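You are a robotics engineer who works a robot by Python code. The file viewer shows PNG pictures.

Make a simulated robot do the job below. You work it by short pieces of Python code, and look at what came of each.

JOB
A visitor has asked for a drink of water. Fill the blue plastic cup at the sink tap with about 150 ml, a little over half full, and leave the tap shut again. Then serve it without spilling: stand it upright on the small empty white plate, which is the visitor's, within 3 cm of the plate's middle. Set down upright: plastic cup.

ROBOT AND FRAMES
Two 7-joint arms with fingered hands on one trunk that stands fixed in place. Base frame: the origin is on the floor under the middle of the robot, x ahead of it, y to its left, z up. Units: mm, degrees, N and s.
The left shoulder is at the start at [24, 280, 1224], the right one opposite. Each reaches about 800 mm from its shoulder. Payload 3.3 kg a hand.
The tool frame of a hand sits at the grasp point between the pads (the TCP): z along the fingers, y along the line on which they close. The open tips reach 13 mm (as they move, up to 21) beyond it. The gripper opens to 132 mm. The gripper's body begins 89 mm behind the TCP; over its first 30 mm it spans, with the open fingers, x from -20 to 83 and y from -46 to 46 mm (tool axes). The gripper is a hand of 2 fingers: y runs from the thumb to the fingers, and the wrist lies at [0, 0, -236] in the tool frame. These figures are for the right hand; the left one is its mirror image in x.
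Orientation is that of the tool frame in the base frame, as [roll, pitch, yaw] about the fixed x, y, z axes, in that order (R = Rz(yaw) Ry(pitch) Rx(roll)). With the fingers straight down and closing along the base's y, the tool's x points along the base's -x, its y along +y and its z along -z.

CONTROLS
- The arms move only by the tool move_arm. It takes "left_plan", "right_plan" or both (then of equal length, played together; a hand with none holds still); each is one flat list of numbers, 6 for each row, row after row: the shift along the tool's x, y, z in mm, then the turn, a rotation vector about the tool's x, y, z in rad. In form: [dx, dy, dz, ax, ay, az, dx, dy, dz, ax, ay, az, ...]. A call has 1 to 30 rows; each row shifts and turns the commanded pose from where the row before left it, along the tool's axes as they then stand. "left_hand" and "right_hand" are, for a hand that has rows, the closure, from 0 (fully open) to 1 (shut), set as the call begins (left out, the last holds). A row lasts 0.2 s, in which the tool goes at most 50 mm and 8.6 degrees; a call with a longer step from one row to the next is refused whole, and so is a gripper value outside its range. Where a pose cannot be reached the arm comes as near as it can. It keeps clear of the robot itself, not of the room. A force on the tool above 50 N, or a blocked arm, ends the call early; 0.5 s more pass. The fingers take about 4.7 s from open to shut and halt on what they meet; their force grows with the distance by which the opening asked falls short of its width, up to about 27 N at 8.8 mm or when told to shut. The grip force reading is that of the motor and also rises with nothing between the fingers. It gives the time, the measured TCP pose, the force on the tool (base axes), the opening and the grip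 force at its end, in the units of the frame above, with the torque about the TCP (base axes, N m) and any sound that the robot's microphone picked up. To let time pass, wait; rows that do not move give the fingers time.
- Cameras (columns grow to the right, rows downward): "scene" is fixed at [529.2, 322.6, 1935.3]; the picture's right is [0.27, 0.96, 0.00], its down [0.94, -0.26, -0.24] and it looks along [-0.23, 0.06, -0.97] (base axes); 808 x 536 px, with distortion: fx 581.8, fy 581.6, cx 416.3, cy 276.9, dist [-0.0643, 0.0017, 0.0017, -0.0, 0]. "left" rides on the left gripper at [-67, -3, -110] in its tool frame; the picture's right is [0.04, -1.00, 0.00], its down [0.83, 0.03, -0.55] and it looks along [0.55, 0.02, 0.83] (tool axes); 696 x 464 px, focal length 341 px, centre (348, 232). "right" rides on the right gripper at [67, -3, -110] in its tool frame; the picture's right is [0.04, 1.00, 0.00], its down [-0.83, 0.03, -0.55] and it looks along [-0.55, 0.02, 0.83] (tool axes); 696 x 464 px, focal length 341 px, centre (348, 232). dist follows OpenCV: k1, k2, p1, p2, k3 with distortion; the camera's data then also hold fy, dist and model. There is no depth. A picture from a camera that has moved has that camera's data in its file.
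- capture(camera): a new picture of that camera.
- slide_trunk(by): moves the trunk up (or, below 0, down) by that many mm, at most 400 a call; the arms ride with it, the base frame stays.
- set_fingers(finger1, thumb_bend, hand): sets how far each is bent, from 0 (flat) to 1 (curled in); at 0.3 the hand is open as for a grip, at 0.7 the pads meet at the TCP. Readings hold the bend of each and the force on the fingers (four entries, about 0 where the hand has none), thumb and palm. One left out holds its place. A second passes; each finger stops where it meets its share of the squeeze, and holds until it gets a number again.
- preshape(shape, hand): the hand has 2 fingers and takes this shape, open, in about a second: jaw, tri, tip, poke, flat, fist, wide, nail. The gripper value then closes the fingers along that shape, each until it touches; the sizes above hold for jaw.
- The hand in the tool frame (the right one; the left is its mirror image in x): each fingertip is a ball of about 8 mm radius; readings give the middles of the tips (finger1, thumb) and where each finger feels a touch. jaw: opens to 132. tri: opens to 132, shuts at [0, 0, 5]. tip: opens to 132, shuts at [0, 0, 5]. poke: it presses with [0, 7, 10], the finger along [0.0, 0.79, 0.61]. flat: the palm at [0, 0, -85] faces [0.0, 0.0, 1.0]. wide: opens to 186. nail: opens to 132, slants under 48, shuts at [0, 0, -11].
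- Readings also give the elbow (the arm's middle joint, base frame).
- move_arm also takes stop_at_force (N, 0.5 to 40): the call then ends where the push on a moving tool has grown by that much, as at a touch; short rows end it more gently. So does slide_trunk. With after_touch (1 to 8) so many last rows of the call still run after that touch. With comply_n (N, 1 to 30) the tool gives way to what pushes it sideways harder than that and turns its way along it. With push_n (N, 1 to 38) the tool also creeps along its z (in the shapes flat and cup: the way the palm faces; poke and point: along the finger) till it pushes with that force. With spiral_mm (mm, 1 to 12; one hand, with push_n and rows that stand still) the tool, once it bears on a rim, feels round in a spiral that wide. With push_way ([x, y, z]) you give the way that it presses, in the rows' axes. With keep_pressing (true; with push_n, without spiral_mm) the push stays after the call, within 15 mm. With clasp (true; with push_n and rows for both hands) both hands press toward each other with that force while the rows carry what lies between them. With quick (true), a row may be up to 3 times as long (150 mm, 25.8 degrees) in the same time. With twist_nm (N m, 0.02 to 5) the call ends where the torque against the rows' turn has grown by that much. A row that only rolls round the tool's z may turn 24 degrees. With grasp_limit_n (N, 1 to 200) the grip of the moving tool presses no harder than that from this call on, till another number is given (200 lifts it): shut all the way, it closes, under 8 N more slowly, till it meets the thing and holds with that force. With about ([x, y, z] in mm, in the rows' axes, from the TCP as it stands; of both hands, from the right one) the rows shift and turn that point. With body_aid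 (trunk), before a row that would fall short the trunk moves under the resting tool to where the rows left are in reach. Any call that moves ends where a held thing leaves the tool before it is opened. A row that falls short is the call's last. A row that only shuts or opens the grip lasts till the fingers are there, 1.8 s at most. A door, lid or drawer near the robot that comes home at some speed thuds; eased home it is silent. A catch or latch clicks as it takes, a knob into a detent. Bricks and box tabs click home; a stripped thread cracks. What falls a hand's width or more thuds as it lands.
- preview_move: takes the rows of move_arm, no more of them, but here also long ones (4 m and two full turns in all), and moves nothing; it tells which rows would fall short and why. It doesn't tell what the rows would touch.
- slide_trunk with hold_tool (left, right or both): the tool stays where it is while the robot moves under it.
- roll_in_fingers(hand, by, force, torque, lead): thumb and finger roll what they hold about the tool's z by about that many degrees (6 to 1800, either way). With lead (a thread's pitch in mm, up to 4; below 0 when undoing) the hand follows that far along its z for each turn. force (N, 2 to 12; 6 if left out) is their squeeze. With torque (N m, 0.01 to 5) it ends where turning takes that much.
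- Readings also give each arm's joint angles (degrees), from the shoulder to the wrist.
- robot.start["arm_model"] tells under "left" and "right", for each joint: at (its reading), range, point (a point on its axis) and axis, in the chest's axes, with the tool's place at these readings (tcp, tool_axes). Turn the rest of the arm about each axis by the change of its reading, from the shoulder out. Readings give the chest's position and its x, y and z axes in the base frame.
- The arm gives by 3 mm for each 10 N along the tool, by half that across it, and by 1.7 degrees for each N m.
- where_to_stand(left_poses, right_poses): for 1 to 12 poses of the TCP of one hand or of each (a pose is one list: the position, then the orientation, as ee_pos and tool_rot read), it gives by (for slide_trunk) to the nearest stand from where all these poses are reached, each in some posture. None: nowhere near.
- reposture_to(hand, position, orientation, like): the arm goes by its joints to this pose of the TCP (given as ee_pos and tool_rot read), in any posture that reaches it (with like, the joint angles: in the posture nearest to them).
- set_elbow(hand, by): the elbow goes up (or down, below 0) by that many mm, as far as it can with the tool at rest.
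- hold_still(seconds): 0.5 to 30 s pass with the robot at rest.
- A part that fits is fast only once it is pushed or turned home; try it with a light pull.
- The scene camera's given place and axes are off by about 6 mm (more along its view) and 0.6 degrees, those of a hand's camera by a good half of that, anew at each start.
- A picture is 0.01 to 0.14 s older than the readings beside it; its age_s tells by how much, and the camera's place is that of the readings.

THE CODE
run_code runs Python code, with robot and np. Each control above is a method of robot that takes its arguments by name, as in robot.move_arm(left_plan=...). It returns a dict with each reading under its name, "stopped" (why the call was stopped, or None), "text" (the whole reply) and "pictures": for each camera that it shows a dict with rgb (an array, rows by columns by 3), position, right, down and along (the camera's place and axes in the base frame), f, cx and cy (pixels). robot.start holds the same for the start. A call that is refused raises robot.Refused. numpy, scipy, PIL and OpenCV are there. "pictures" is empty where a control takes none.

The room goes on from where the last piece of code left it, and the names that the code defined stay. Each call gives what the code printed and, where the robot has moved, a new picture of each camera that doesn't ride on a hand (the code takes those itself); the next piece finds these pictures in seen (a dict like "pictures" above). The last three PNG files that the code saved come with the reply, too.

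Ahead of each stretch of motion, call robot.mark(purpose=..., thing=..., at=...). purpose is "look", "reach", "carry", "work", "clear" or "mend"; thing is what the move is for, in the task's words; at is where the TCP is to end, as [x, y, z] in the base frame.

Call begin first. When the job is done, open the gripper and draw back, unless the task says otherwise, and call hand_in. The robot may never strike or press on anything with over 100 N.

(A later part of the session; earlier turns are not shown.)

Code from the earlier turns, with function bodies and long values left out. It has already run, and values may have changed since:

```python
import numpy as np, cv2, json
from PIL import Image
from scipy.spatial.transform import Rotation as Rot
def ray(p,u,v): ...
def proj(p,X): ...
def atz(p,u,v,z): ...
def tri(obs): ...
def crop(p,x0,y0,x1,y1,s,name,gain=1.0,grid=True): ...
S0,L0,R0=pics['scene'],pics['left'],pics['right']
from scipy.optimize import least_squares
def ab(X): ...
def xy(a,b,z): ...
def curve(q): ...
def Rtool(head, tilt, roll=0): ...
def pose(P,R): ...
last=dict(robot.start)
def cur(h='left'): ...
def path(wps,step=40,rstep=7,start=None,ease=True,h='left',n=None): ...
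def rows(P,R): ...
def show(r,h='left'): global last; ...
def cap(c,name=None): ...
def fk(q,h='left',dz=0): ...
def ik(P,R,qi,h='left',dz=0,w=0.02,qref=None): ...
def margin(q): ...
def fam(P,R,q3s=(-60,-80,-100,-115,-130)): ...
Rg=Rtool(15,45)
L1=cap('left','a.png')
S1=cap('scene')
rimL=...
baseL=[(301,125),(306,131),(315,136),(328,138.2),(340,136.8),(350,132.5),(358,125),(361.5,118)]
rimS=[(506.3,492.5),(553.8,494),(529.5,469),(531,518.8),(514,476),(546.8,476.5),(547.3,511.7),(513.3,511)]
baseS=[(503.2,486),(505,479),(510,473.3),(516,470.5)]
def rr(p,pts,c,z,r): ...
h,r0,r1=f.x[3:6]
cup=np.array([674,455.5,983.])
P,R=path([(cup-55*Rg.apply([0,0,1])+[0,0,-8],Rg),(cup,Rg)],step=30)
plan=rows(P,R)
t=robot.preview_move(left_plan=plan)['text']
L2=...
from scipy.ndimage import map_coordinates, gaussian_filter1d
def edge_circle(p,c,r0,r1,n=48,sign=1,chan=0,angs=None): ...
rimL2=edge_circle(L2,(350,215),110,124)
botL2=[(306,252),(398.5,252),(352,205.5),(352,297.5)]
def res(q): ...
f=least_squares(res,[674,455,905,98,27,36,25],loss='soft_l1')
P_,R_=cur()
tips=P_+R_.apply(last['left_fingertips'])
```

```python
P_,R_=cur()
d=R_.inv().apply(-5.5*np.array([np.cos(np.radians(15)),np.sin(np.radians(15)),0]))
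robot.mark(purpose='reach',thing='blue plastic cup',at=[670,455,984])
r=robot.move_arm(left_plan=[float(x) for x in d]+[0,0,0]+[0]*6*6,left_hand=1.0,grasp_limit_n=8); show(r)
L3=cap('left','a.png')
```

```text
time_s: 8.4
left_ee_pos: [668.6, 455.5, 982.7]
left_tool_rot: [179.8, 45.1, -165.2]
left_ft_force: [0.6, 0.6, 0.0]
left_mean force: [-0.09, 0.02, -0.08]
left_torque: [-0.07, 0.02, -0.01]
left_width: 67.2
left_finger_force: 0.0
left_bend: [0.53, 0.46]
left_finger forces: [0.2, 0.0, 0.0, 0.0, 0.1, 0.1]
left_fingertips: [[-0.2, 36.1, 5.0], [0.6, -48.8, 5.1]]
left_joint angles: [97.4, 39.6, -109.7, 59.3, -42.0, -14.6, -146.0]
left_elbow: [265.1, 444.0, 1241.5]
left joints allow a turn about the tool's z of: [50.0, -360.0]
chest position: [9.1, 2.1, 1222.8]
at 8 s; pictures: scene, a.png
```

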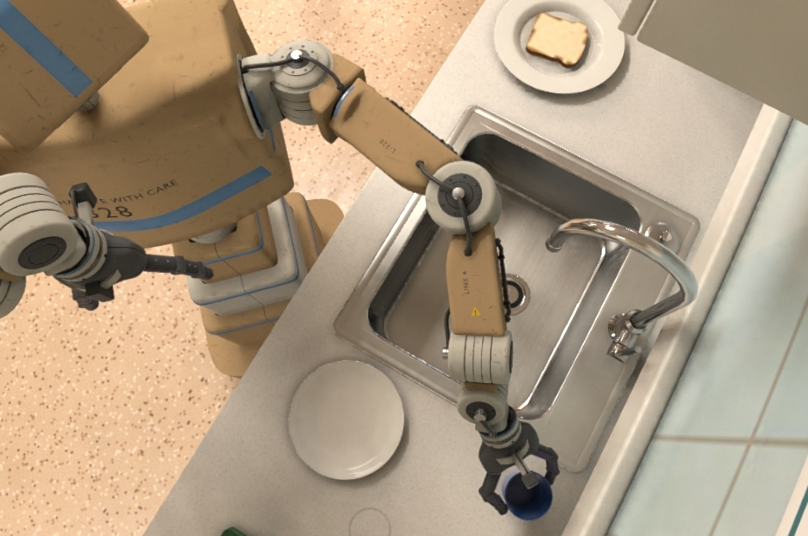

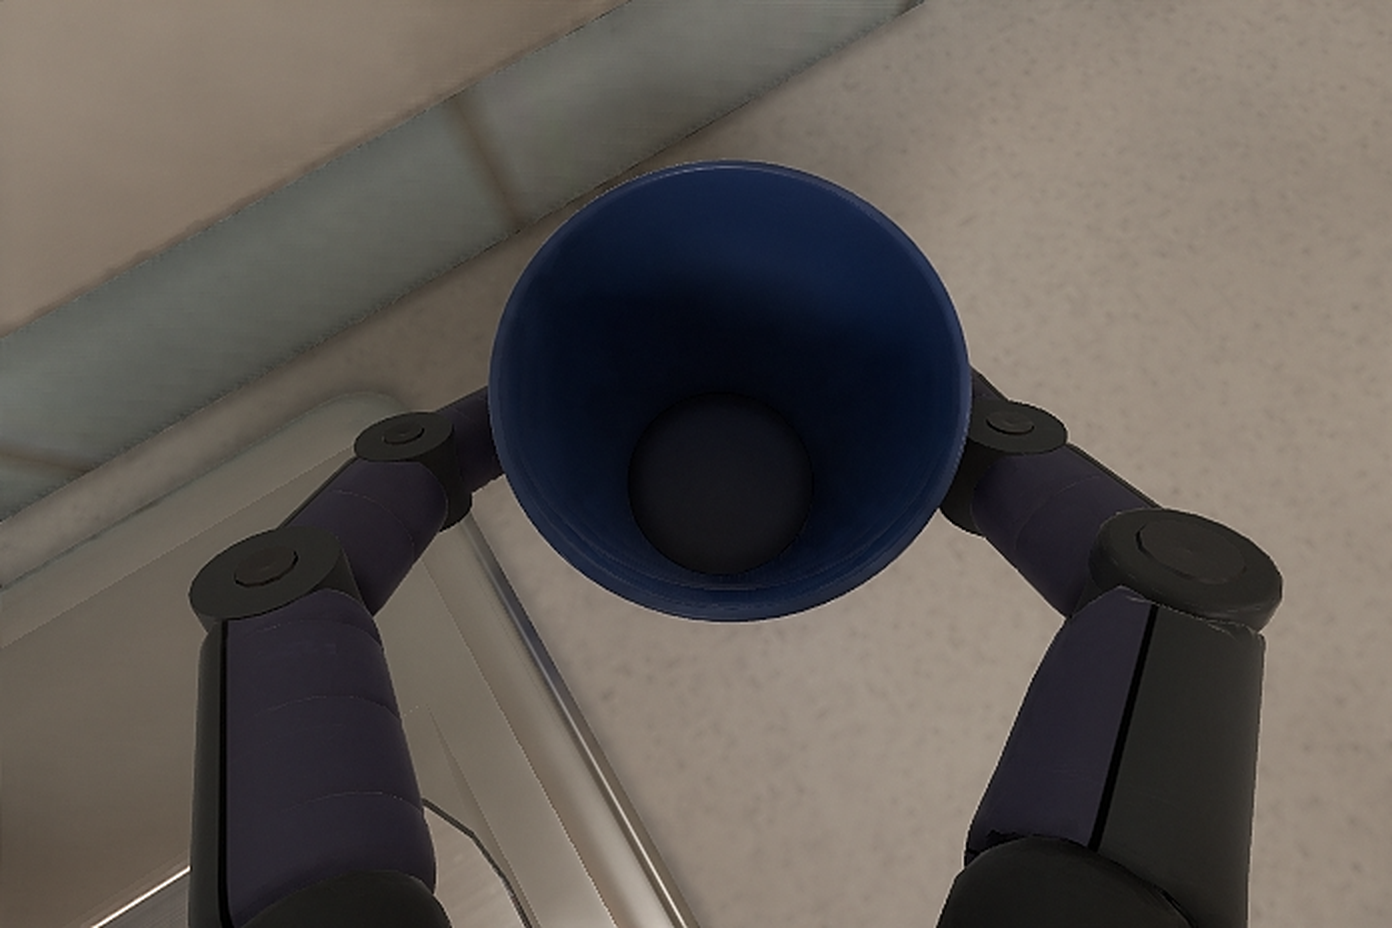

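```python
r=robot.hold_still(seconds=0.8); show(r)
L3=cap('left','a.png')
def cup_in_hand(p,c0=(360,197)):
    c=np.array(c0,float)
    for it in range(2):
        e=np.array(edge_circle(p,c,105,135,angs=np.radians(np.r_[np.arange(35,146,10),np.arange(205,336,10)])))
        g=least_squares(lambda q:np.linalg.norm(e-q[:2],axis=1)-q[2],[*c,118],loss='soft_l1'); c=g.x[:2]
    P_,R_=cur()
    f=least_squares(lambda q:rr(p,e,q[:2],q[2],36.7),P_+[0,0,28],loss='soft_l1')
    return f.x,R_.inv().apply(f.x-P_),g.x
print(cup_in_hand(L3))
```

```text
time_s: 9.2
left_ee_pos: [668.7, 455.5, 982.6]
left_tool_rot: [179.8, 45.1, -165.2]
left_ft_force: [1.0, 0.2, 0.2]
left_mean force: [-0.11, 0.2, 0.33]
left_torque: [0.01, -0.01, 0.0]
left_width: 62.4
left_finger_force: 8.1
left_bend: [0.55, 0.48]
left_finger forces: [7.9, 0.1, 0.0, 0.1, 7.8, 0.0]
left_fingertips: [[-0.2, 33.3, 4.8], [-0.2, -45.8, 4.6]]
left_touch: [[0.0, 28.8, 4.1], [-1.1, -40.5, 4.9]]
left_joint angles: [97.4, 39.6, -109.7, 59.3, -42.0, -14.6, -146.0]
left_elbow: [265.1, 444.0, 1241.5]
chest position: [9.2, 2.1, 1222.8]
(array([ 675.2,  449.4, 1010.3]), array([-23. ,  -7.5, -16.2]), array([365. , 195.7, 117.3]))
at 9 s; pictures: scene, a.png
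```

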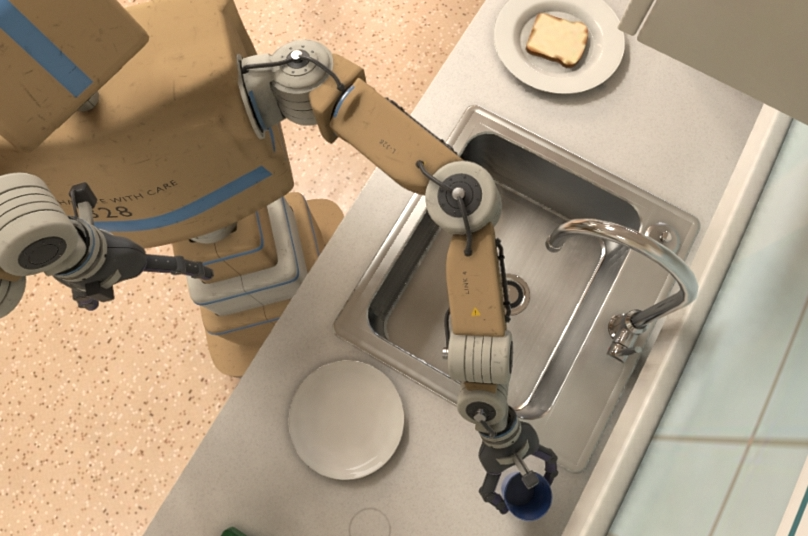

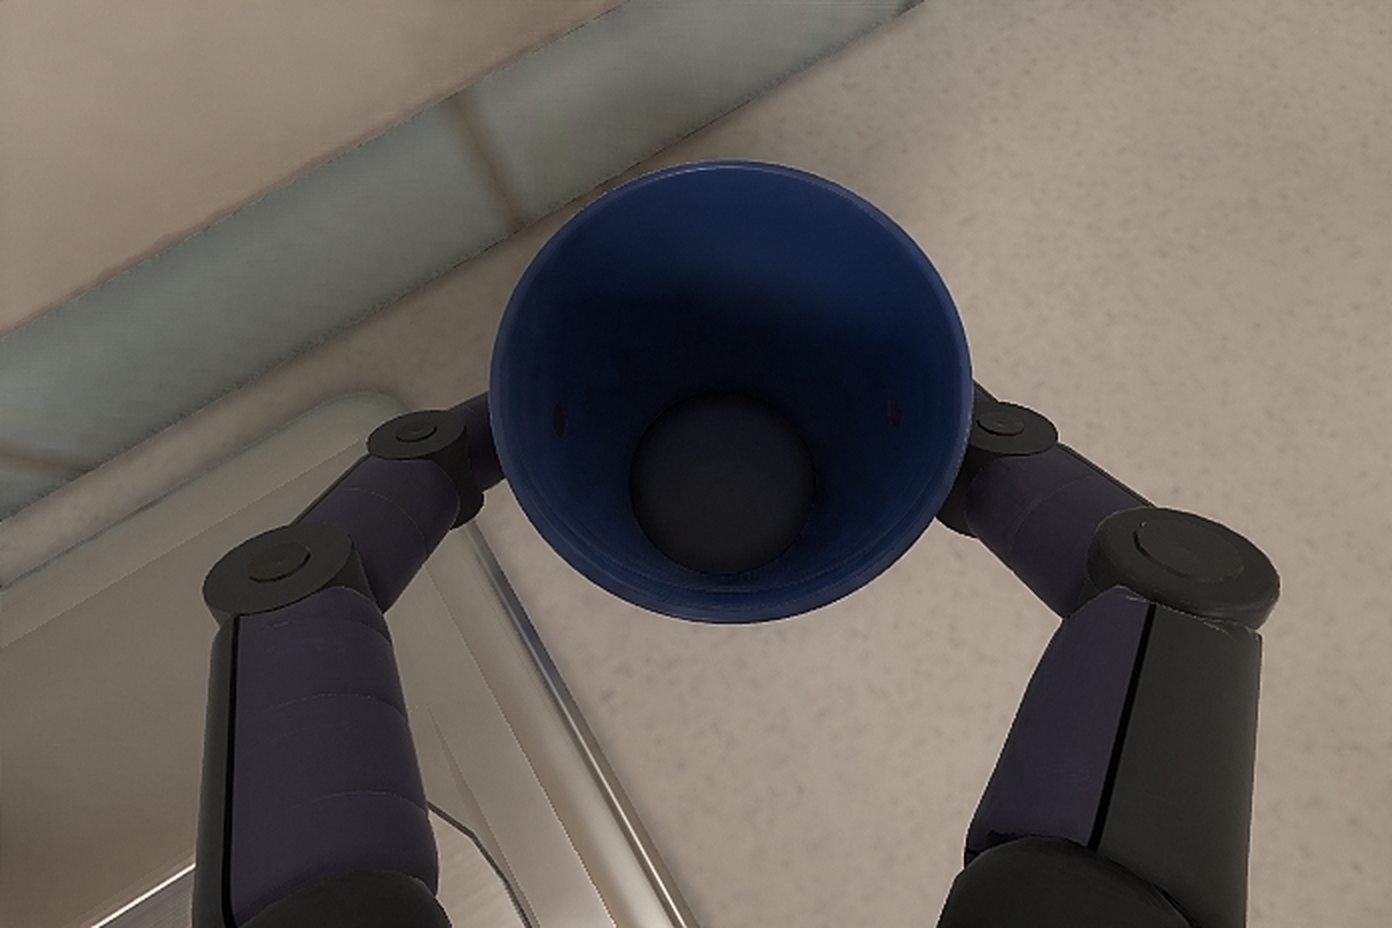

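```python
def tile(items,name):
    ims=[]
    for it in items:
        crop(*it[:6],'/tmp/t.png',it[6] if len(it)>6 else 1.3); ims.append(np.array(Image.open('/tmp/t.png')))
    H=max(i.shape[0] for i in ims)
    Image.fromarray(np.hstack([np.pad(i,((0,H-i.shape[0]),(0,4),(0,0))) for i in ims])).save(name)
tile([(S0,480,265,540,325,9),(R0,620,50,696,120,8),(L0,95,0,175,50,8)],'a.png')
tile([(R0,115,170,195,245,7,1.8),(R0,510,185,590,260,7,1.8),(S0,340,495,400,536,8)],'b.png')
```

```text
at 9 s; pictures: a.png, t.png, b.png
```

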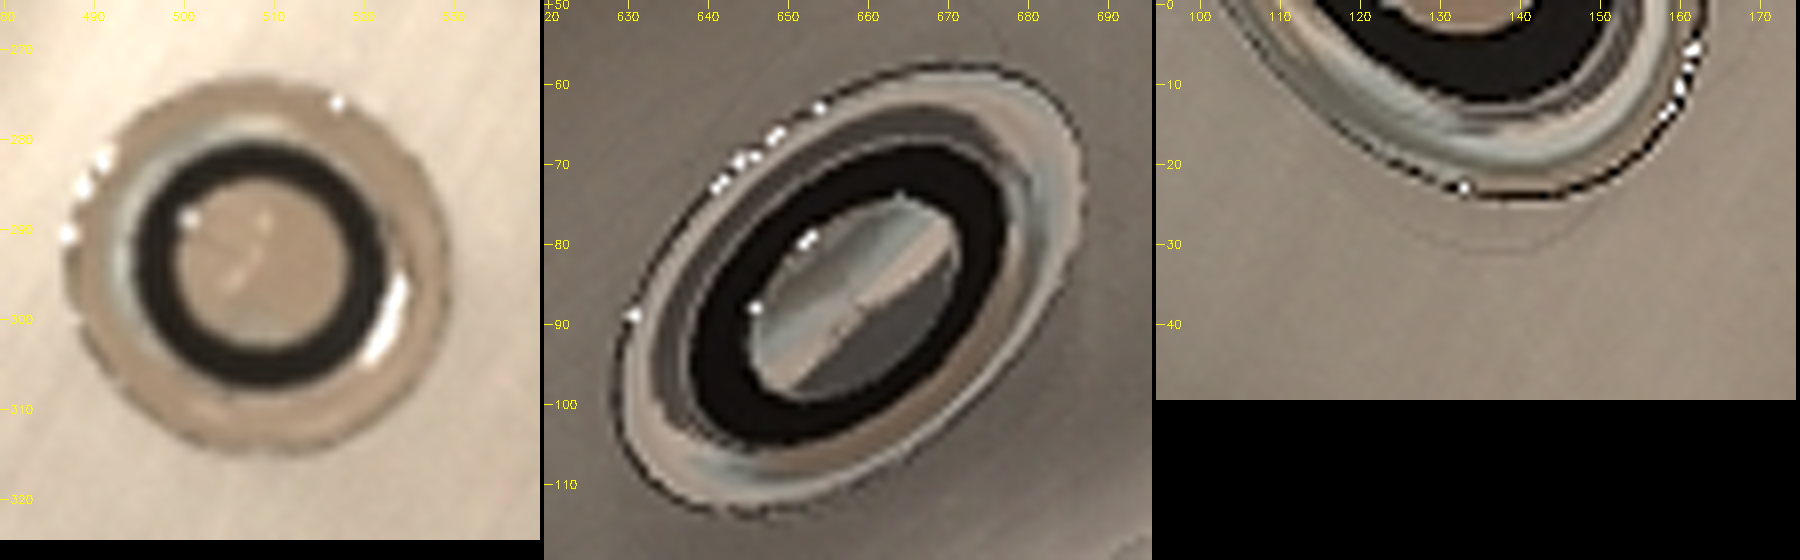

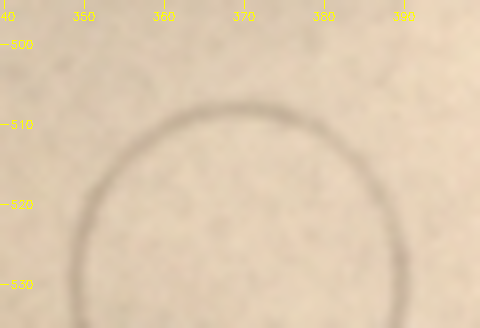

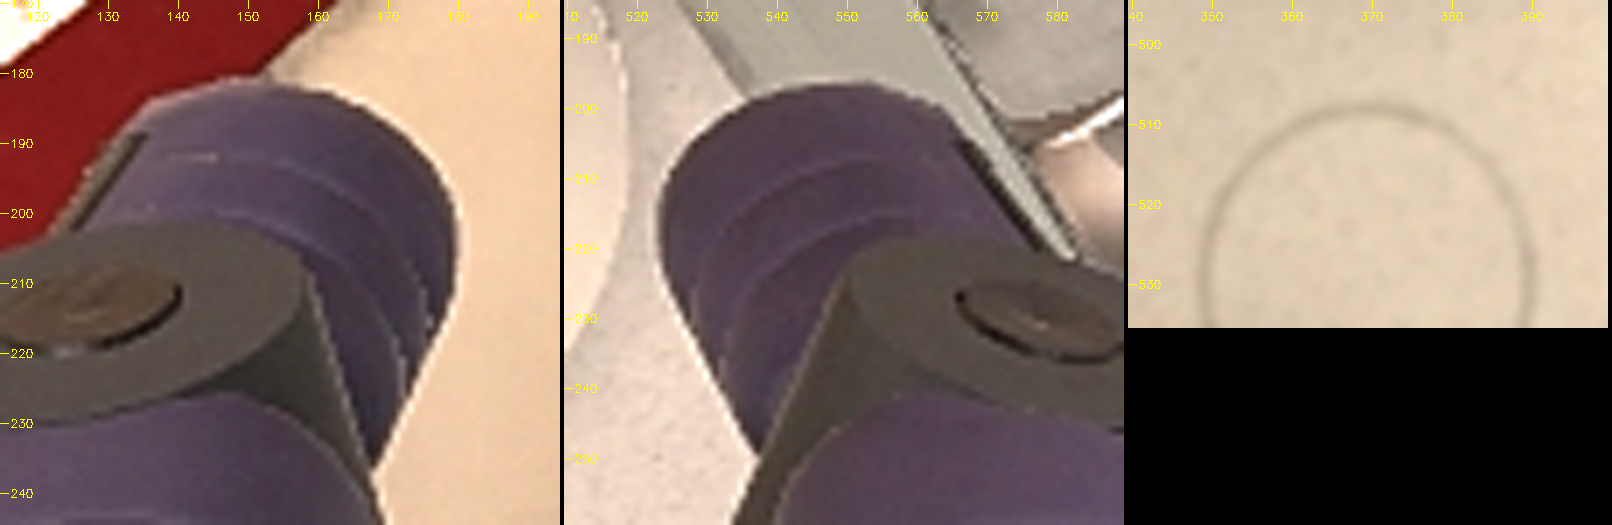

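```python
def adj(p,e):
    q=dict(p); M=np.stack([p['right'],p['down'],p['along']],1)
    q['position']=np.array(p['position'])+M@e[:3]
    M2=M@Rot.from_rotvec(np.radians(e[3:6])).as_matrix()
    q['right'],q['down'],q['along']=M2.T; return q
def rays(p,pts):
    fx=p['f']; fy=p.get('fy',fx); K=np.array([[fx,0,p['cx']],[0,fy,p['cy']],[0,0,1.]])
    n=cv2.undistortPoints(np.array(pts,float).reshape(-1,1,2),K,np.array(p.get('dist',np.zeros(5)),float))[:,0]
    return np.outer(n[:,0],p['right'])+np.outer(n[:,1],p['down'])+p['along']
def atzs(p,pts,z):
    r=rays(p,pts); o=np.array(p['position']); return o+r*((z-o[2])/r[:,2])[:,None]
def rr(p,pts,c,z,r): return np.linalg.norm(atzs(p,pts,z)[:,:2]-c,axis=1)-r
def snap(p,c,z,r,kind,w=4,angs=None):
    g=p['rgb'].astype(float).mean(2); out=[]; H,W=g.shape
    for a in np.radians(np.arange(0,360,10) if angs is None else angs):
        d=np.array([np.cos(a),np.sin(a),0]); X=np.r_[c,z]
        u,u2=proj(p,[X+r*d,X+(r+1)*d]); n=(u2-u)/np.linalg.norm(u2-u)
        if not(w<u[0]<W-w and w<u[1]<H-w): continue
        s=np.arange(-w,w,0.1); v=map_coordinates(g,[u[1]+s*n[1],u[0]+s*n[0]],order=1)
        sc={'dark':-gaussian_filter1d(v,5),'up':gaussian_filter1d(v,5,order=1),'abs':np.abs(gaussian_filter1d(v,5,order=1))}[kind]
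        out.append(u+s[np.argmax(sc)]*n)
    return np.array(out)
dS=snap(S0,atz(S0,508.3,293.8,720)[:2],720,29,'up',3); dR=snap(R0,atz(R0,657.3,86.5,720)[:2],720,29,'up',3)
dL=[(114.5,0),(120,5.5),(127,10.5),(135,12.4),(143,10.8),(148,6.5),(150.7,0)]
gS=snap(S0,atz(S0,369.2,528.8,910)[:2],910,33,'dark'); gR=snap(R0,atz(R0,423.5,299.8,910)[:2],910,33,'dark'); gL=snap(L1,atz(L1,652,175.5,910)[:2],910,33,'dark',5)
hR=snap(R0,atz(R0,413,348,910)[:2],910,36,'dark'); hL=snap(L1,atz(L1,659.5,28,910)[:2],910,36,'dark',5)
pS=[(288.3,418),(404.3,418),(346,360),(346,480)]; pR=[(385.3,222),(518.5,208),(464,158.3),(443,271.3)]; pL=[(630,274.5),(660,278),(694,288)]
tipsL=tips.copy()
st=robot.start; tipsR=np.array(st['right_ee_pos'])+Rot.from_euler('xyz',st['right_tool_rot'],degrees=True).apply(st['right_fingertips'])
def ba(q,parts=False):
    eS,eL,eR=q[:6],q[6:12],q[12:18]; zc=q[18]; d=q[19:23]; g=q[23:26]; h=q[26:29]; pl=q[29:33]; c=q[33:38]; ed=q[38:40]
    s=adj(S0,eS); l0,l1,l2=[adj(p,eL) for p in (L0,L1,L2)]; r0=adj(R0,eR)
    w=lambda x,sg: np.array(x)/sg/np.sqrt(max(len(x)/4,1))
    n=np.array([np.cos(np.radians(ed[1])),np.sin(np.radians(ed[1]))])
    o=[eS/[6,6,10,.6,.6,.6],eL/[3,3,5,.35,.35,.35],eR/[3,3,5,.35,.35,.35],
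       w(rr(s,dS,d[:2],d[2],d[3]),1),w(rr(r0,dR,d[:2],d[2],d[3]),2),w(rr(l0,dL,d[:2],d[2],d[3]),2),
       w(rr(s,gS,g[:2],zc,g[2]),1),w(rr(r0,gR,g[:2],zc,g[2]),1.5),w(rr(l1,gL,g[:2],zc,g[2]),1),
       w(rr(r0,hR,h[:2],zc,h[2]),2),w(rr(l1,hL,h[:2],zc,h[2]),1),
       w(rr(s,pS,pl[:2],pl[2],pl[3]),1.2),w(rr(r0,pR,pl[:2],pl[2],pl[3]),1.2),w(rr(l1,pL,pl[:2],pl[2],pl[3]),1.5),
       w(rr(l1,rimL,c[:2],c[2],c[4]),.5),w(rr(l1,baseL,c[:2],zc,c[3]),.5),w(rr(l2,rimL2,c[:2],c[2],c[4]),.5),w(rr(s,rimS,c[:2],c[2],c[4]),1),
       (proj(l2,tipsL)-[[199.3,213.5],[498,202.3]]).ravel()/2,(proj(r0,tipsR)-[[549.5,218.5],[153.5,203.5]]).ravel()/2.5,
       (atzs(s,[(143,536),(484,0)],zc)[:,:2]@n-ed[0])/3,(atzs(l0,[(177,330),(493,0)],zc)[:,:2]@n-ed[0])/3]
    return o if parts else np.concatenate(o)
q=np.r_[np.zeros(18),910,318,587,720,29,672,192,33,810,192,36,492,205,925,100,673,455,1010,29,36.7,290,45]
f=least_squares(ba,q,loss='soft_l1'); q=f.x
np.set_printoptions(precision=2,suppress=True)
print('S',q[:6],'L',q[6:12],'R',q[12:18]); print('zc',q[18],'drain',q[19:23],'plate',q[29:33],'cup',q[33:38],'edge',q[38:])
print([round(float(np.sqrt((x**2).sum())),1) for x in ba(q,True)])
print('sd',np.sqrt(np.diag(np.linalg.inv(f.jac.T@f.jac)))[18:38])
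eS,eL,eR=q[:6],q[6:12],q[12:18]; ZC=q[18]; drain=q[19:22]; plate=q[29:32]
Sc=adj(S0,eS)
base=atz(Sc,621,327,ZC+4)
pts=np.array([(690.5,290),(684.5,274),(667,258),(641,243.5),(611,231),(590,226),(571,226),(560,232.5)])
def res(q):
    c=proj(Sc,curve(q)); r=[np.min(np.linalg.norm(c-p,axis=1)) for p in pts]
    H,R,ph,zo=q; o=np.array([base[0]+2*R*np.cos(ph),base[1]+2*R*np.sin(ph),zo])
    return np.r_[r,proj(Sc,o)[0]-[553,244]]
f=least_squares(res,[1160,95,-2.35,1110],diff_step=1e-3); H,R,ph,zo=f.x; spq=f.x
outlet=np.array([base[0]+2*R*np.cos(ph),base[1]+2*R*np.sin(ph),zo])
print('spout',f.x,np.degrees(ph),outlet,ab(outlet),'base',ab(base),'drain',ab(drain))
for n,(u,v) in dict(front1=(381,282),front2=(455,165),right=(450,375),left=(550,168),back=(595,305)).items(): print(n,ab(atz(Sc,u,v,ZC+2)))
print('front R',ab(atz(adj(R0,eR),600,43,ZC+2)),'front L',ab(atz(adj(L0,eL),280,60,ZC+2)))
```

```text
S [ -5.75  -0.43 -12.69   0.49  -0.39  -0.18] L [ 0.7   1.22  1.69 -0.23  0.29 -0.01] R [-4.07 -1.45  6.53 -0.32  0.37  0.09]
zc 908.2300781938704 drain [315.04 570.95 737.55  30.29] plate [485.37 197.57 925.5  100.09] cup [ 672.38  453.33 1007.73   28.3    36.88] edge [281.03  45.15]
[1.9, 1.2, 2.4, 0.6, 0.6, 0.6, 0.3, 0.3, 1.2, 0.7, 0.7, 0.8, 0.7, 1.5, 0.8, 1.4, 1.1, 1.0, 0.3, 1.0, 0.3, 0.4]
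sd [2.21 1.68 3.16 6.31 0.48 1.29 1.28 0.4  1.97 1.54 0.65 1.18 1.23 2.47
 0.54 0.78 0.64 1.42 0.65 0.25]
spout [1167.88   94.68   -2.34 1121.  ] -133.92345165583197 [ 326.69  576.82 1121.  ] [ 638.88  176.87 1121.  ] base [828.21 180.43 912.23] drain [626.49 180.96 737.55]
front1 [408.61  37.03 910.23]
front2 [413.31 309.96 910.23]
right [600.98 -47.87 910.23]
left [576.56 396.88 910.23]
back [769.65 194.19 910.23]
front R [403.31  59.25 910.23] front L [407.73  75.78 910.23]
at 9 s; pictures: none, as the robot has not moved
```

```python
np.set_printoptions(precision=1,suppress=True)
P_,R_=cur(); print(ab(P_))
Rs_=Rtool(45,45)
tgt=xy(633,186,834)
P,R=path([(P_+[-8,-3,32],Rtool(15,45)),(xy(700,-20,1022),Rtool(28,45)),(xy(640,90,945),Rtool(40,45)),(xy(630,172,875),Rs_),(tgt,Rs_)],step=38)
plan=rows(P,R); print(len(P)-1)
t=robot.preview_move(left_plan=plan)['text']; print(t)
if 'every row' in t:
    robot.mark(purpose='carry',thing='blue plastic cup to the sink, under the tap',at=[float(x) for x in xy(633,186,812)])
    r=robot.move_arm(left_plan=plan); show(r)
    L4=cap('left','a.png'); R4=cap('right','b.png'); print(cup_in_hand(L4))
```

```text
[ 794.9 -150.8  982.6]
15
every row is in reach
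left fingertips at the last pose, as now bent (base frame): [[296.0, 604.0, 831.0], [352.0, 548.0, 831.0]]
time_s: 12.6
left_ee_pos: [314.3, 578.2, 834.4]
left_tool_rot: [179.8, 44.6, -134.8]
left_ft_force: [0.1, -0.3, -0.7]
left_torque: [0.01, 0.01, 0.0]
left_width: 62.3
left_finger_force: 7.9
left_bend: [0.55, 0.48]
left_finger forces: [8.0, 0.0, 0.0, 0.0, 8.0, 0.1]
left_fingertips: [[-0.2, 33.3, 4.8], [-0.2, -45.8, 4.6]]
left_touch: [[0.1, 27.6, 4.6], [-0.5, -39.9, 5.1]]
left_joint angles: [85.1, 88.5, -134.0, 120.0, -10.3, -60.9, -137.0]
left_elbow: [52.4, 570.2, 1199.5]
left joints allow a turn about the tool's z of: [30.0, -310.0]
chest position: [6.6, 4.1, 1223.0]
(array([320.3, 575.3, 863. ]), array([-21.6,  -6.2, -18.9]), array([363.5, 199.4, 119.9]))
at 13 s; pictures: scene, a.png, b.png
```

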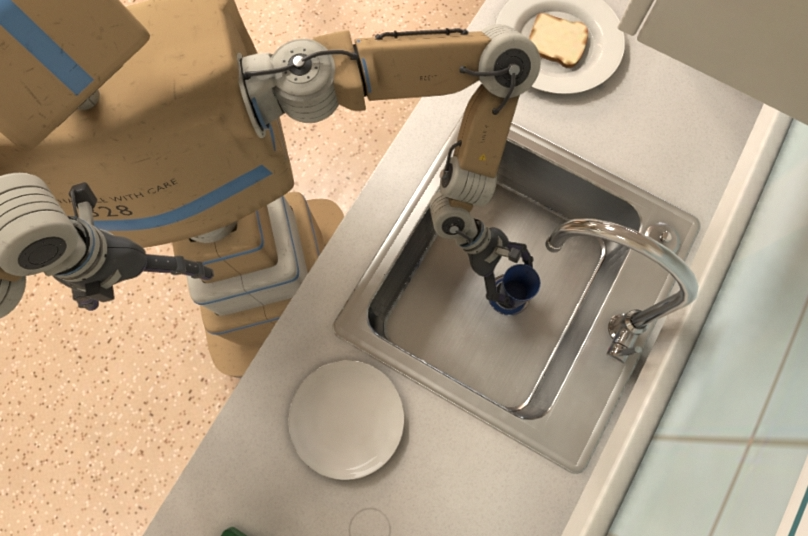

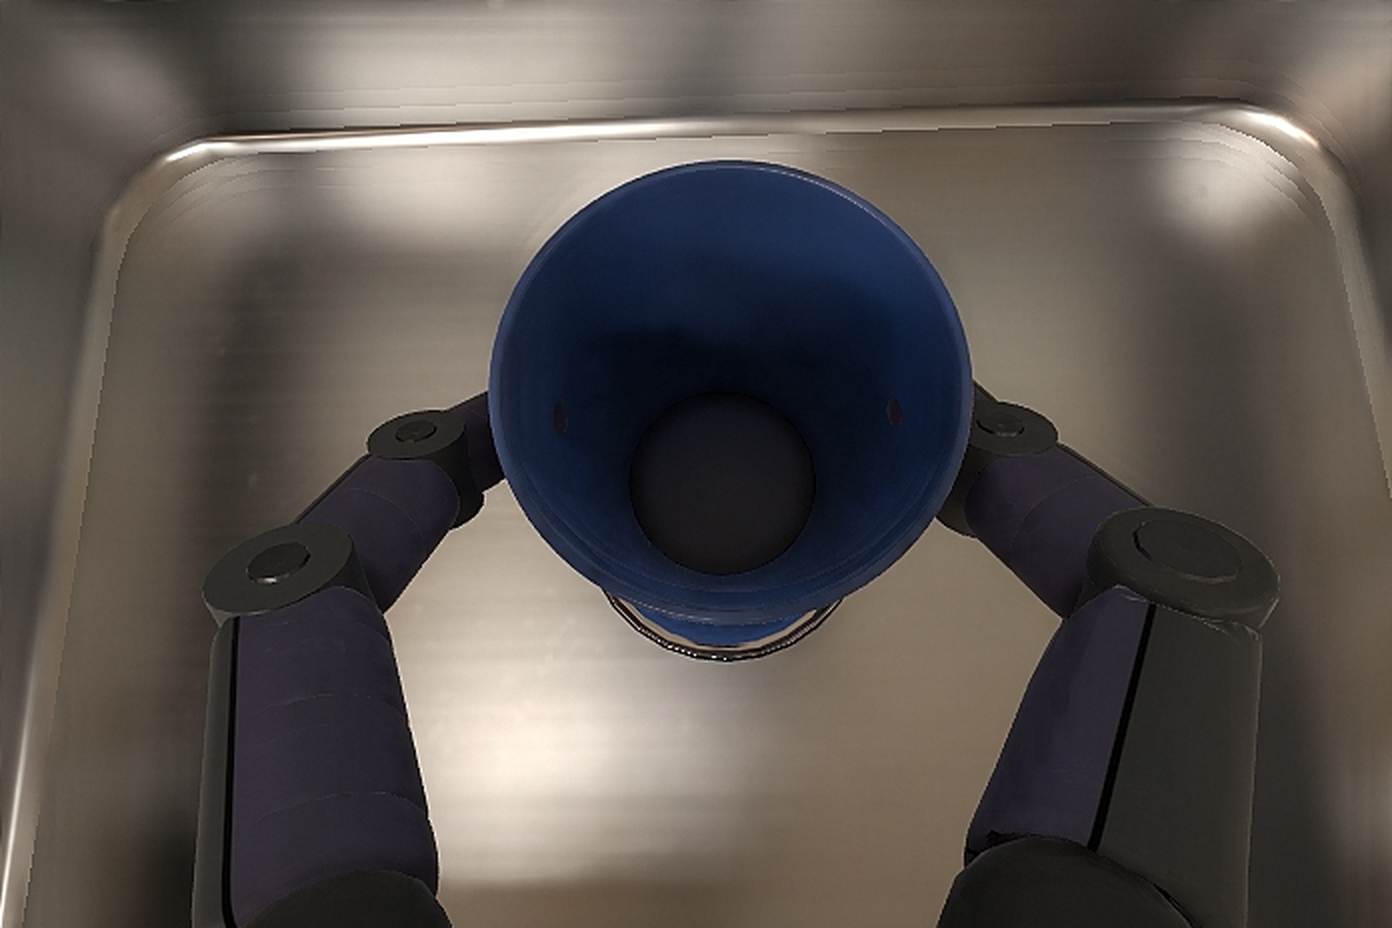

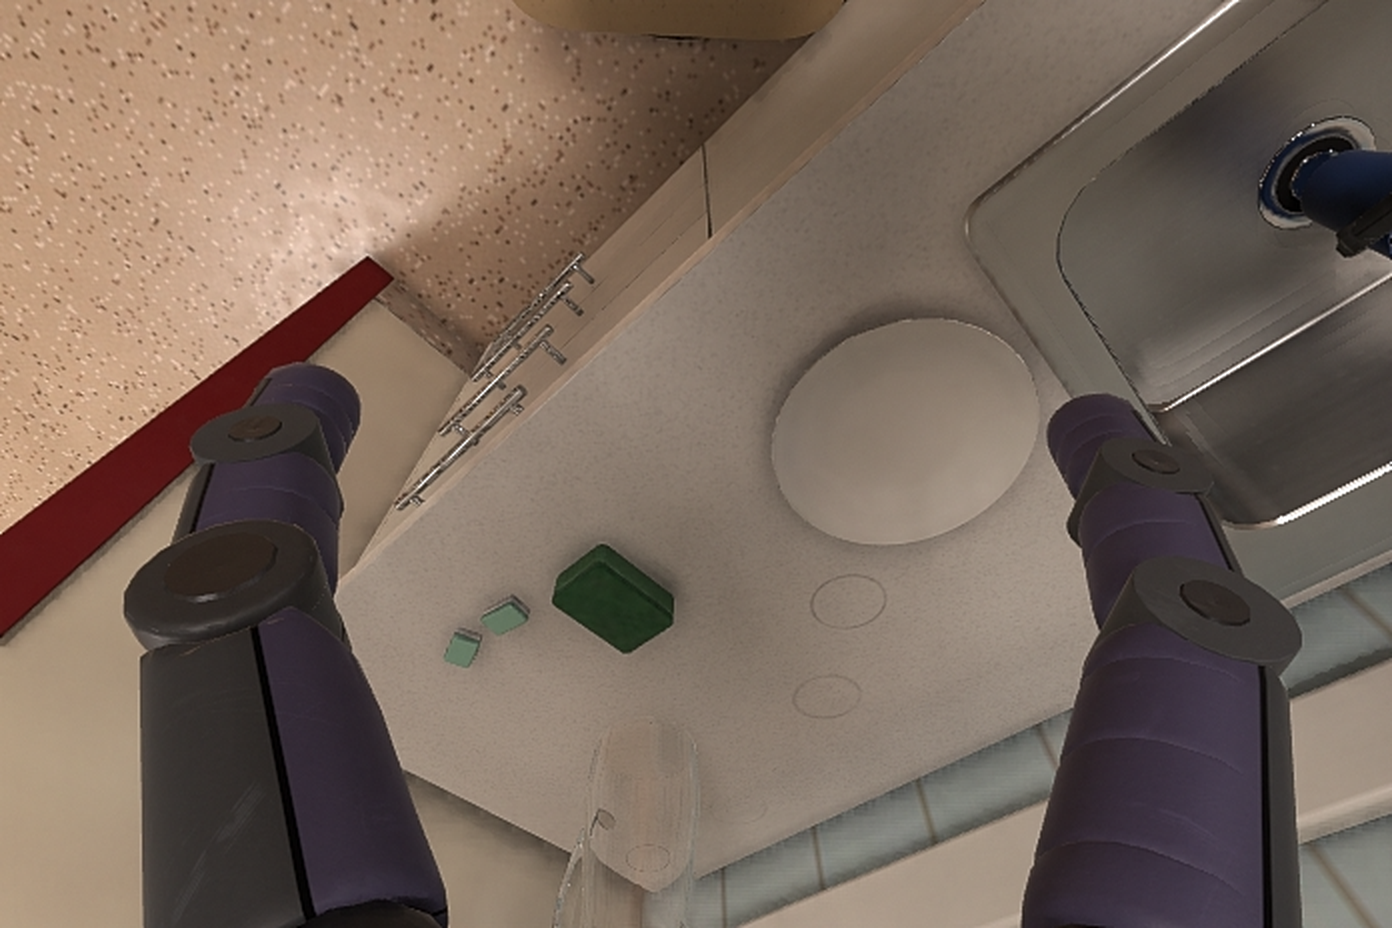

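```python
r=robot.hold_still(seconds=2.5); last=r; tare=r['left_mean force']; print('tare',tare,r['right_mean force'])
P_,R_=cur()
tgt=xy(633,186,796)
P,R=path([(xy(633,186,822),Rs_),(tgt,Rs_)],step=3.5,ease=False)
robot.mark(purpose='carry',thing='blue plastic cup to the sink, under the tap',at=[float(x) for x in xy(633,186,812)])
r=robot.move_arm(left_plan=rows(P,R),stop_at_force=2.5); show(r)
L5=cap('left','a.png')
```

```text
tare [0.08, -0.06, -0.27] [-0.04, 0.21, -0.05]
time_s: 17.3
left_ee_pos: [317.3, 582.2, 812.9]
left_tool_rot: [179.6, 45.0, -135.3]
left_ft_force: [0.4, 0.8, 1.2]
left_torque: [0.02, -0.02, 0.0]
left_width: 62.0
left_finger_force: 7.9
left_bend: [0.55, 0.48]
left_finger forces: [8.2, 0.0, 0.0, 0.0, 8.1, 0.1]
left_fingertips: [[-0.2, 33.3, 4.8], [0.8, -46.2, 4.5]]
left_touch: [[0.9, 28.5, 4.5], [-0.9, -39.8, 3.7]]
left_joint angles: [70.8, 85.2, -125.2, 115.6, -1.6, -59.7, -140.9]
left_elbow: [62.1, 568.3, 1192.7]
left joints allow a turn about the tool's z of: [30.0, -310.0]
chest position: [6.5, 3.9, 1222.6]
stopped in row 9 (left hand): the force on the tool changed by as much as was asked; the commanded pose now lies on the row's line, as far along as the tool got
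at 17 s; pictures: scene, a.png
```

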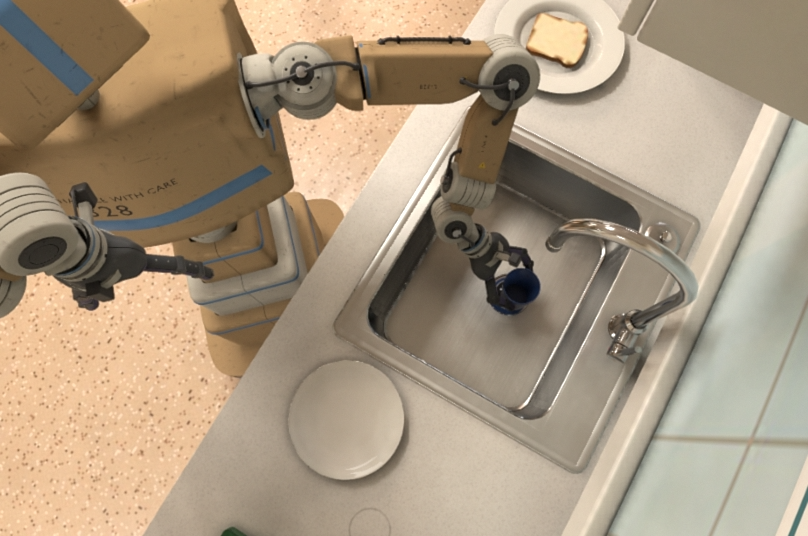

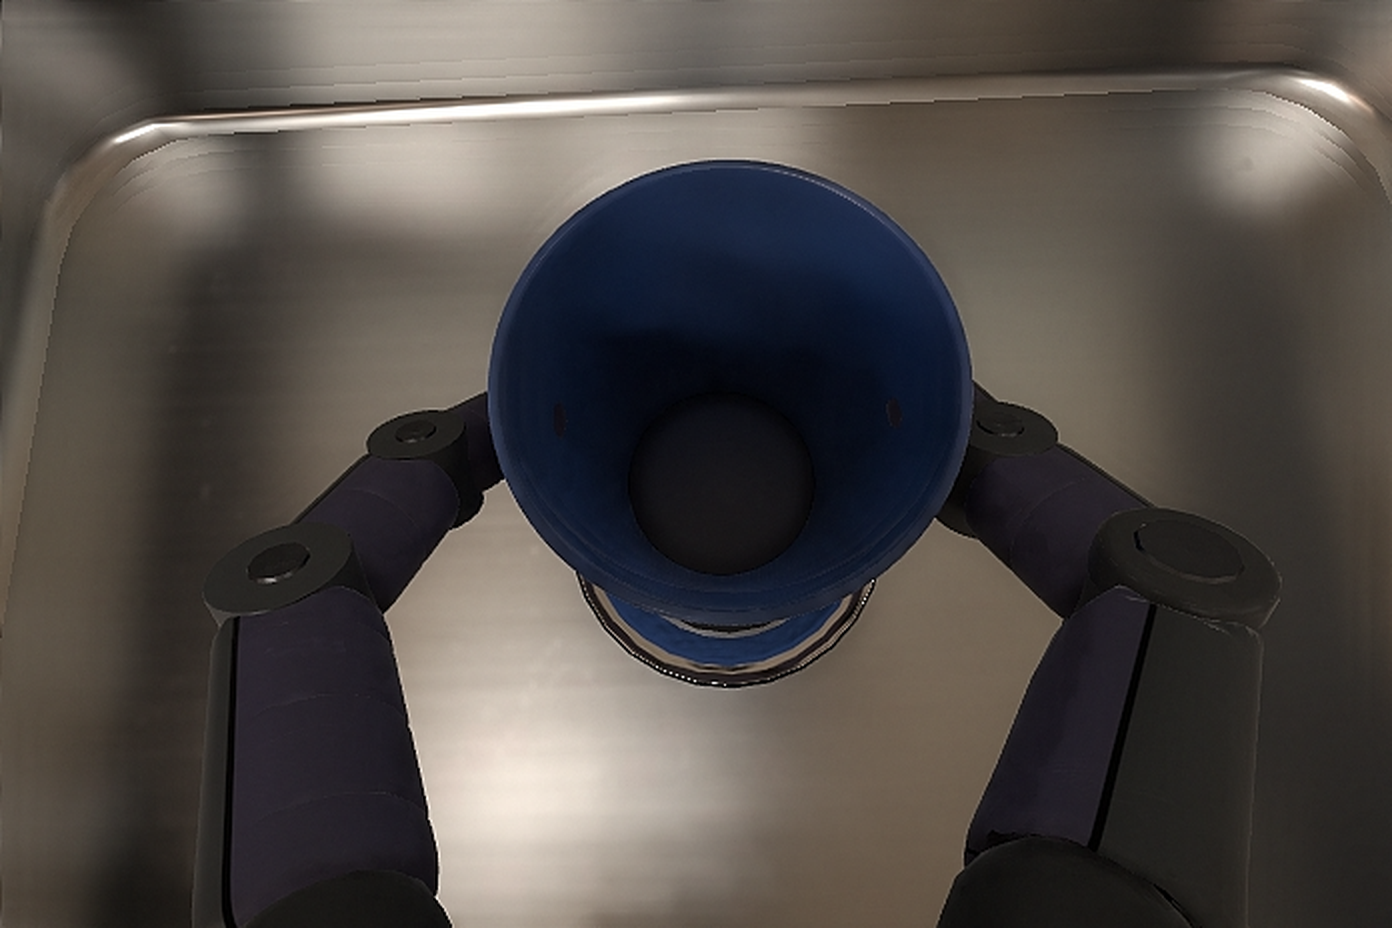

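```python
P_,R_=cur(); sinkTCP=P_.copy()
P,R=path([(xy(615,184,845),Rs_),(xy(598,165,900),Rtool(48,54))],step=30)
plan=[0.]*6*4+rows(P,R)
robot.mark(purpose='clear',thing='blue plastic cup',at=[float(x) for x in P[-1]])
r=robot.move_arm(left_plan=plan,left_hand=0.2); show(r)
L6=cap('left','a.png'); S6=cap('scene')
crop(S6,480,250,570,330,10,'b.png')
```

```text
time_s: 22.8
left_ee_pos: [306.5, 537.1, 900.4]
left_tool_rot: [-179.2, 53.7, -131.4]
left_ft_force: [-0.5, 0.1, 0.4]
left_torque: [0.01, 0.03, 0.0]
left_width: 105.4
left_finger_force: 0.1
left_bend: [0.38, 0.38]
left_finger forces: [0.0, 0.1, 0.0, 0.1, 0.1, 0.0]
left_fingertips: [[0.3, 61.5, 4.0], [0.6, -60.5, 4.9]]
left_joint angles: [-53.9, 100.0, 0.3, 136.3, -0.1, -83.6, -134.0]
left_elbow: [81.7, 567.2, 1228.4]
left joints allow a turn about the tool's z of: [40.0, -320.0]
chest position: [6.4, 2.7, 1221.6]
at 23 s; pictures: scene, a.png, b.png
```

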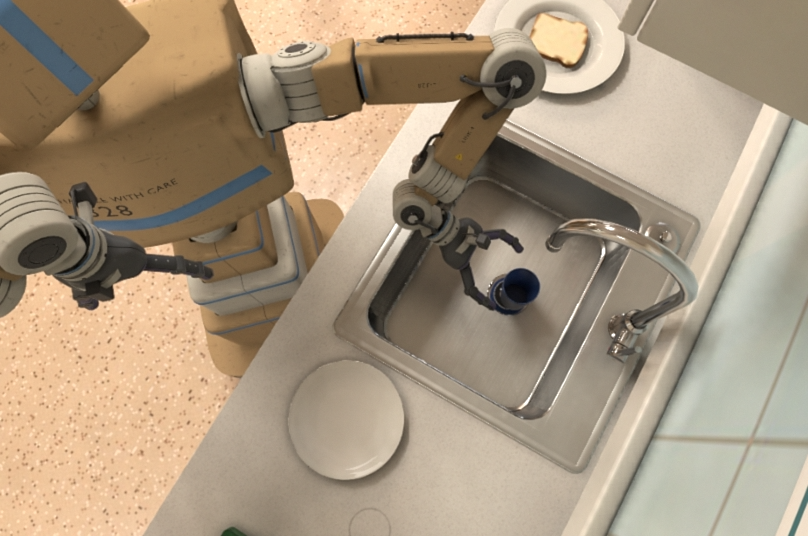

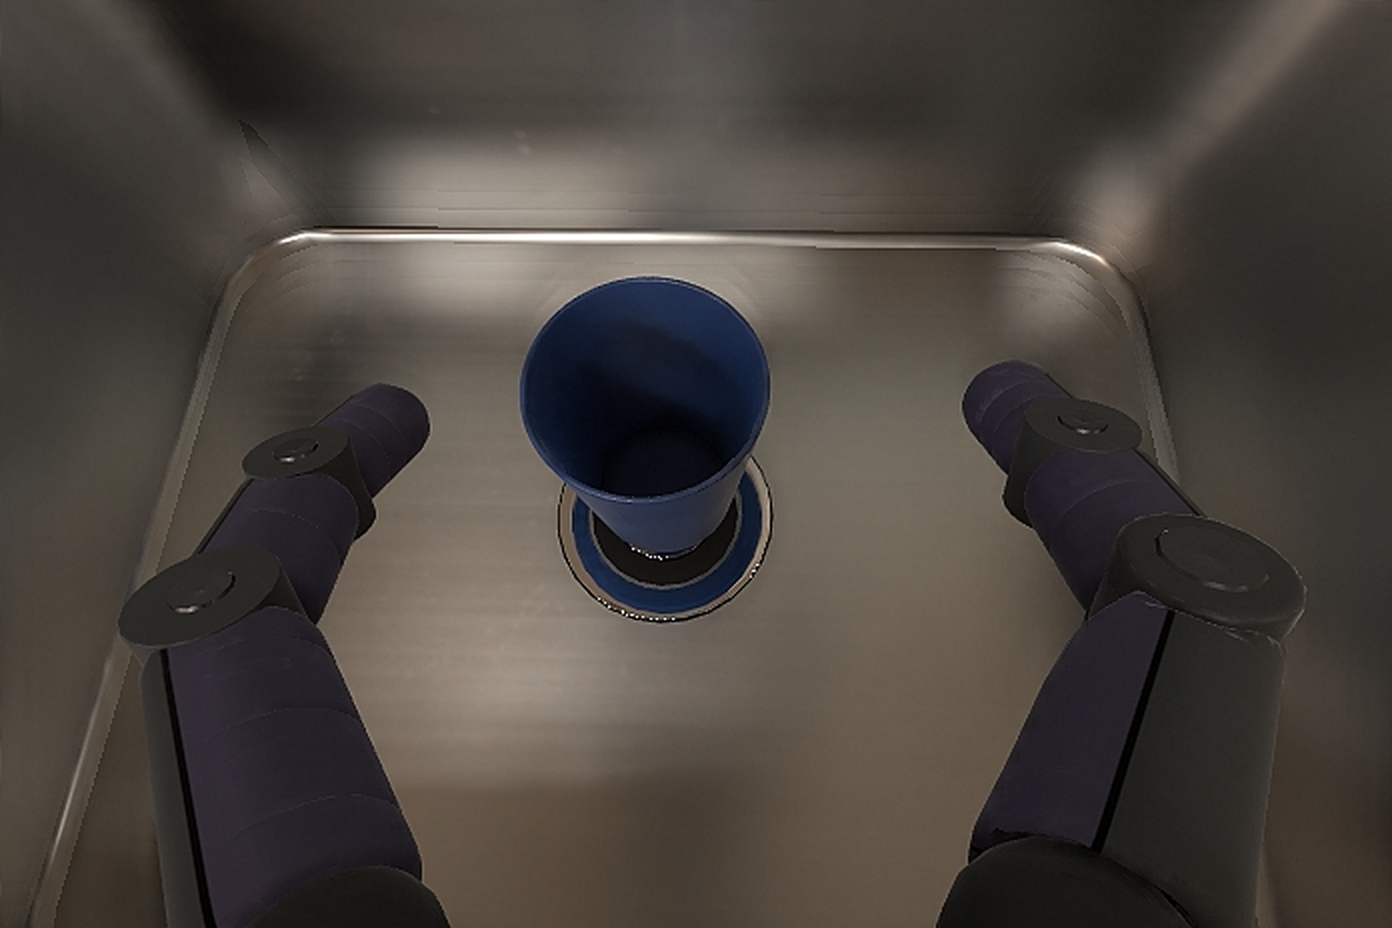

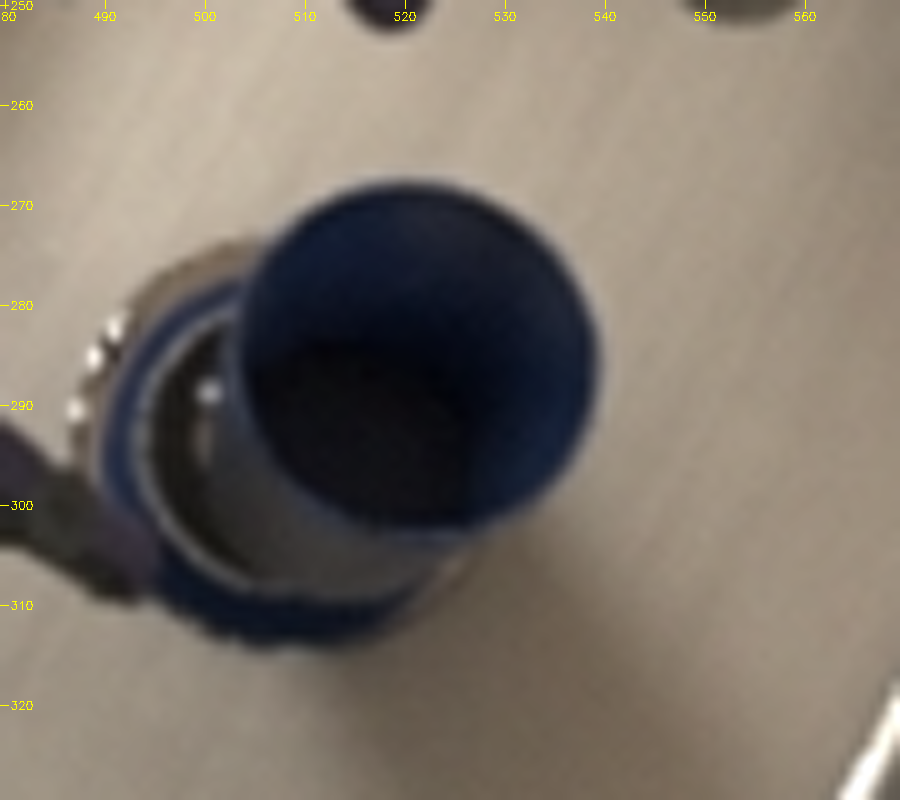

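```python
H,Rr,ph,zo=spq
dd=np.array([np.cos(ph),np.sin(ph),0]); tt=np.linspace(0,np.pi,30)
spout=np.vstack([np.linspace([base[0],base[1],912],[base[0],base[1],H],25),np.array([base[0],base[1],H])+np.outer(Rr*(1-np.cos(tt)),dd)+np.outer(Rr*np.sin(tt),[0,0,1]),np.linspace([outlet[0],outlet[1],H],outlet-[0,0,5],8)])
cupS=np.array([324.,580,838])
def segd(X,A,B):
    d=B-A; t=np.clip(((X-A)@d)/(d@d),0,1); return np.linalg.norm(X-A-np.outer(t,d),axis=1).min()
def caps(q):
    p,r,pt=fk(q); T=lambda v:p+r.apply(v)
    return [(pt[1],pt[3],48),(pt[3],pt[4],44),(pt[4],pt[5],44),(pt[5],T([0,0,-110]),36),(T([0,0,-120]),T([-70,0,-115]),16),(T([0,30,-95]),T([0,50,-50]),14),(T([0,-30,-95]),T([0,-50,-50]),14)]
def clear(q,X,r0=0): return [round(segd(X,A,B)-r-r0) for A,B,r in caps(q)]
for z in (945,955,965): print('hub',ab(atz(Sc,617,351,z)))
for z in (1030,1050,1070): print('tip',ab(atz(Sc,638,349.3,z)))
def ik3(P,R,q3,qi=None):
    def f(q):
        p,r,_=fk(q); return np.r_[p-P,200*(r.inv()*R).as_rotvec(),q[2]-q3]
    s=least_squares(f,np.array([90,55,q3,85,-40,-50,-120.]) if qi is None else qi,max_nfev=60); return s.x,np.linalg.norm(s.fun)
camR=np.array([240,200,1260.])
for hd,tl in ((55,55),(65,55),(75,55),(55,70),(65,70),(75,70),(55,85),(65,85),(75,85)):
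    for q3 in (-90,-120):
        q,e=ik3(xy(826,115,1040),Rtool(hd,tl),q3)
        print(hd,tl,q,'e%.0f m%.0f'%(e,margin(q)),'spout',clear(q,spout,11),'sightR',min(clear(q,np.linspace(cupS,camR,60))),'sightS',min(clear(q,np.linspace(cupS,Sc['position'],150))))
```

```text
hub [832.7 128.2 945. ]
hub [830.4 125.4 955. ]
hub [828.  122.6 965. ]
tip [ 841.2  123.7 1030. ]
tip [ 835.9  117.7 1050. ]
tip [ 830.6  111.7 1070. ]
55 55 [  94.1   66.9  -90.    81.9  -67.2  -49.7 -122. ] e0 m17 spout [115, 17, 25, 46, 66, 31, 101] sightR 160 sightS -35
55 55 [ 113.2   63.4 -120.    83.2  -62.6  -41.5 -112.6] e0 m21 spout [122, 30, 36, 46, 66, 31, 101] sightR 160 sightS -36
65 55 [  94.4   57.6  -90.    71.   -77.4  -52.7 -109.5] e0 m7 spout [89, 34, 62, 75, 72, 41, 104] sightR 145 sightS -34
65 55 [ 110.2   53.6 -120.    73.1  -71.9  -39.7  -98.9] e0 m12 spout [102, 53, 73, 75, 72, 41, 104] sightR 146 sightS -37
75 55 [  94.3   47.7  -90.    55.2  -82.7  -53.9 -102.8] e0 m1 spout [82, 54, 95, 90, 78, 51, 105] sightR 119 sightS -38
75 55 [ 106.3   43.6 -120.    58.2  -77.8  -35.6  -91.6] e0 m6 spout [100, 77, 105, 90, 78, 51, 105] sightR 120 sightS -20
55 70 [  82.9   71.1  -90.    92.4  -44.9  -68.3 -130.3] e0 m39 spout [129, 16, 21, 47, 90, 37, 104] sightR 105 sightS -19
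55 70 [ 105.1   66.1 -120.    91.4  -51.   -62.8 -113.2] e0 m27 spout [119, 27, 36, 47, 90, 37, 104] sightR 105 sightS -18
65 70 [  86.1   58.5  -90.    78.9  -71.7  -71.2 -104.6] e0 m12 spout [86, 35, 70, 77, 97, 47, 107] sightR 119 sightS -22
65 70 [ 102.8   52.5 -120.    78.5  -72.9  -59.   -88.2] e0 m11 spout [88, 55, 85, 77, 97, 47, 107] sightR 119 sightS -6
75 70 [ 86.9  46.7 -90.   60.6 -82.9 -71.  -93.3] e0 m1 spout [77, 59, 114, 102, 104, 57, 108] sightR 107 sightS -8
75 70 [  99.2   41.1 -120.    61.5  -81.3  -52.5  -79.4] e0 m3 spout [92, 83, 118, 102, 104, 57, 108] sightR 104 sightS 12
55 85 [  57.3   66.3  -90.    88.4   54.   -72.3 -204.7] e0 m-33 spout [130, 58, 64, 64, 86, 40, 106] sightR 20 sightS -3
55 85 [  82.8   68.4 -120.    91.6   32.7  -77.7 -176.1] e0 m-4 spout [121, 35, 39, 64, 86, 40, 106] sightR 48 sightS -3
65 85 [  78.6   60.2  -94.9   83.4  -40.7  -88.1 -123.2] e7 m27 spout [91, 38, 63, 91, 105, 53, 110] sightR 87 sightS -1
65 85 [  79.2   62.2 -114.1   85.8   27.7  -88.1 -172.9] e9 m-1 spout [100, 39, 55, 89, 99, 51, 108] sightR 44 sightS 11
75 85 [  70.9   55.9  -90.    76.4   -5.5  -94.9 -155. ] e0 m17 spout [87, 43, 75, 108, 122, 60, 110] sightR 69 sightS 7
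75 85 [  89.6   35.8 -120.    54.3  -83.7  -67.3  -70.6] e0 m0 spout [98, 96, 134, 108, 122, 60, 110] sightR 72 sightS 38
at 23 s; pictures: none, as the robot has not moved
```

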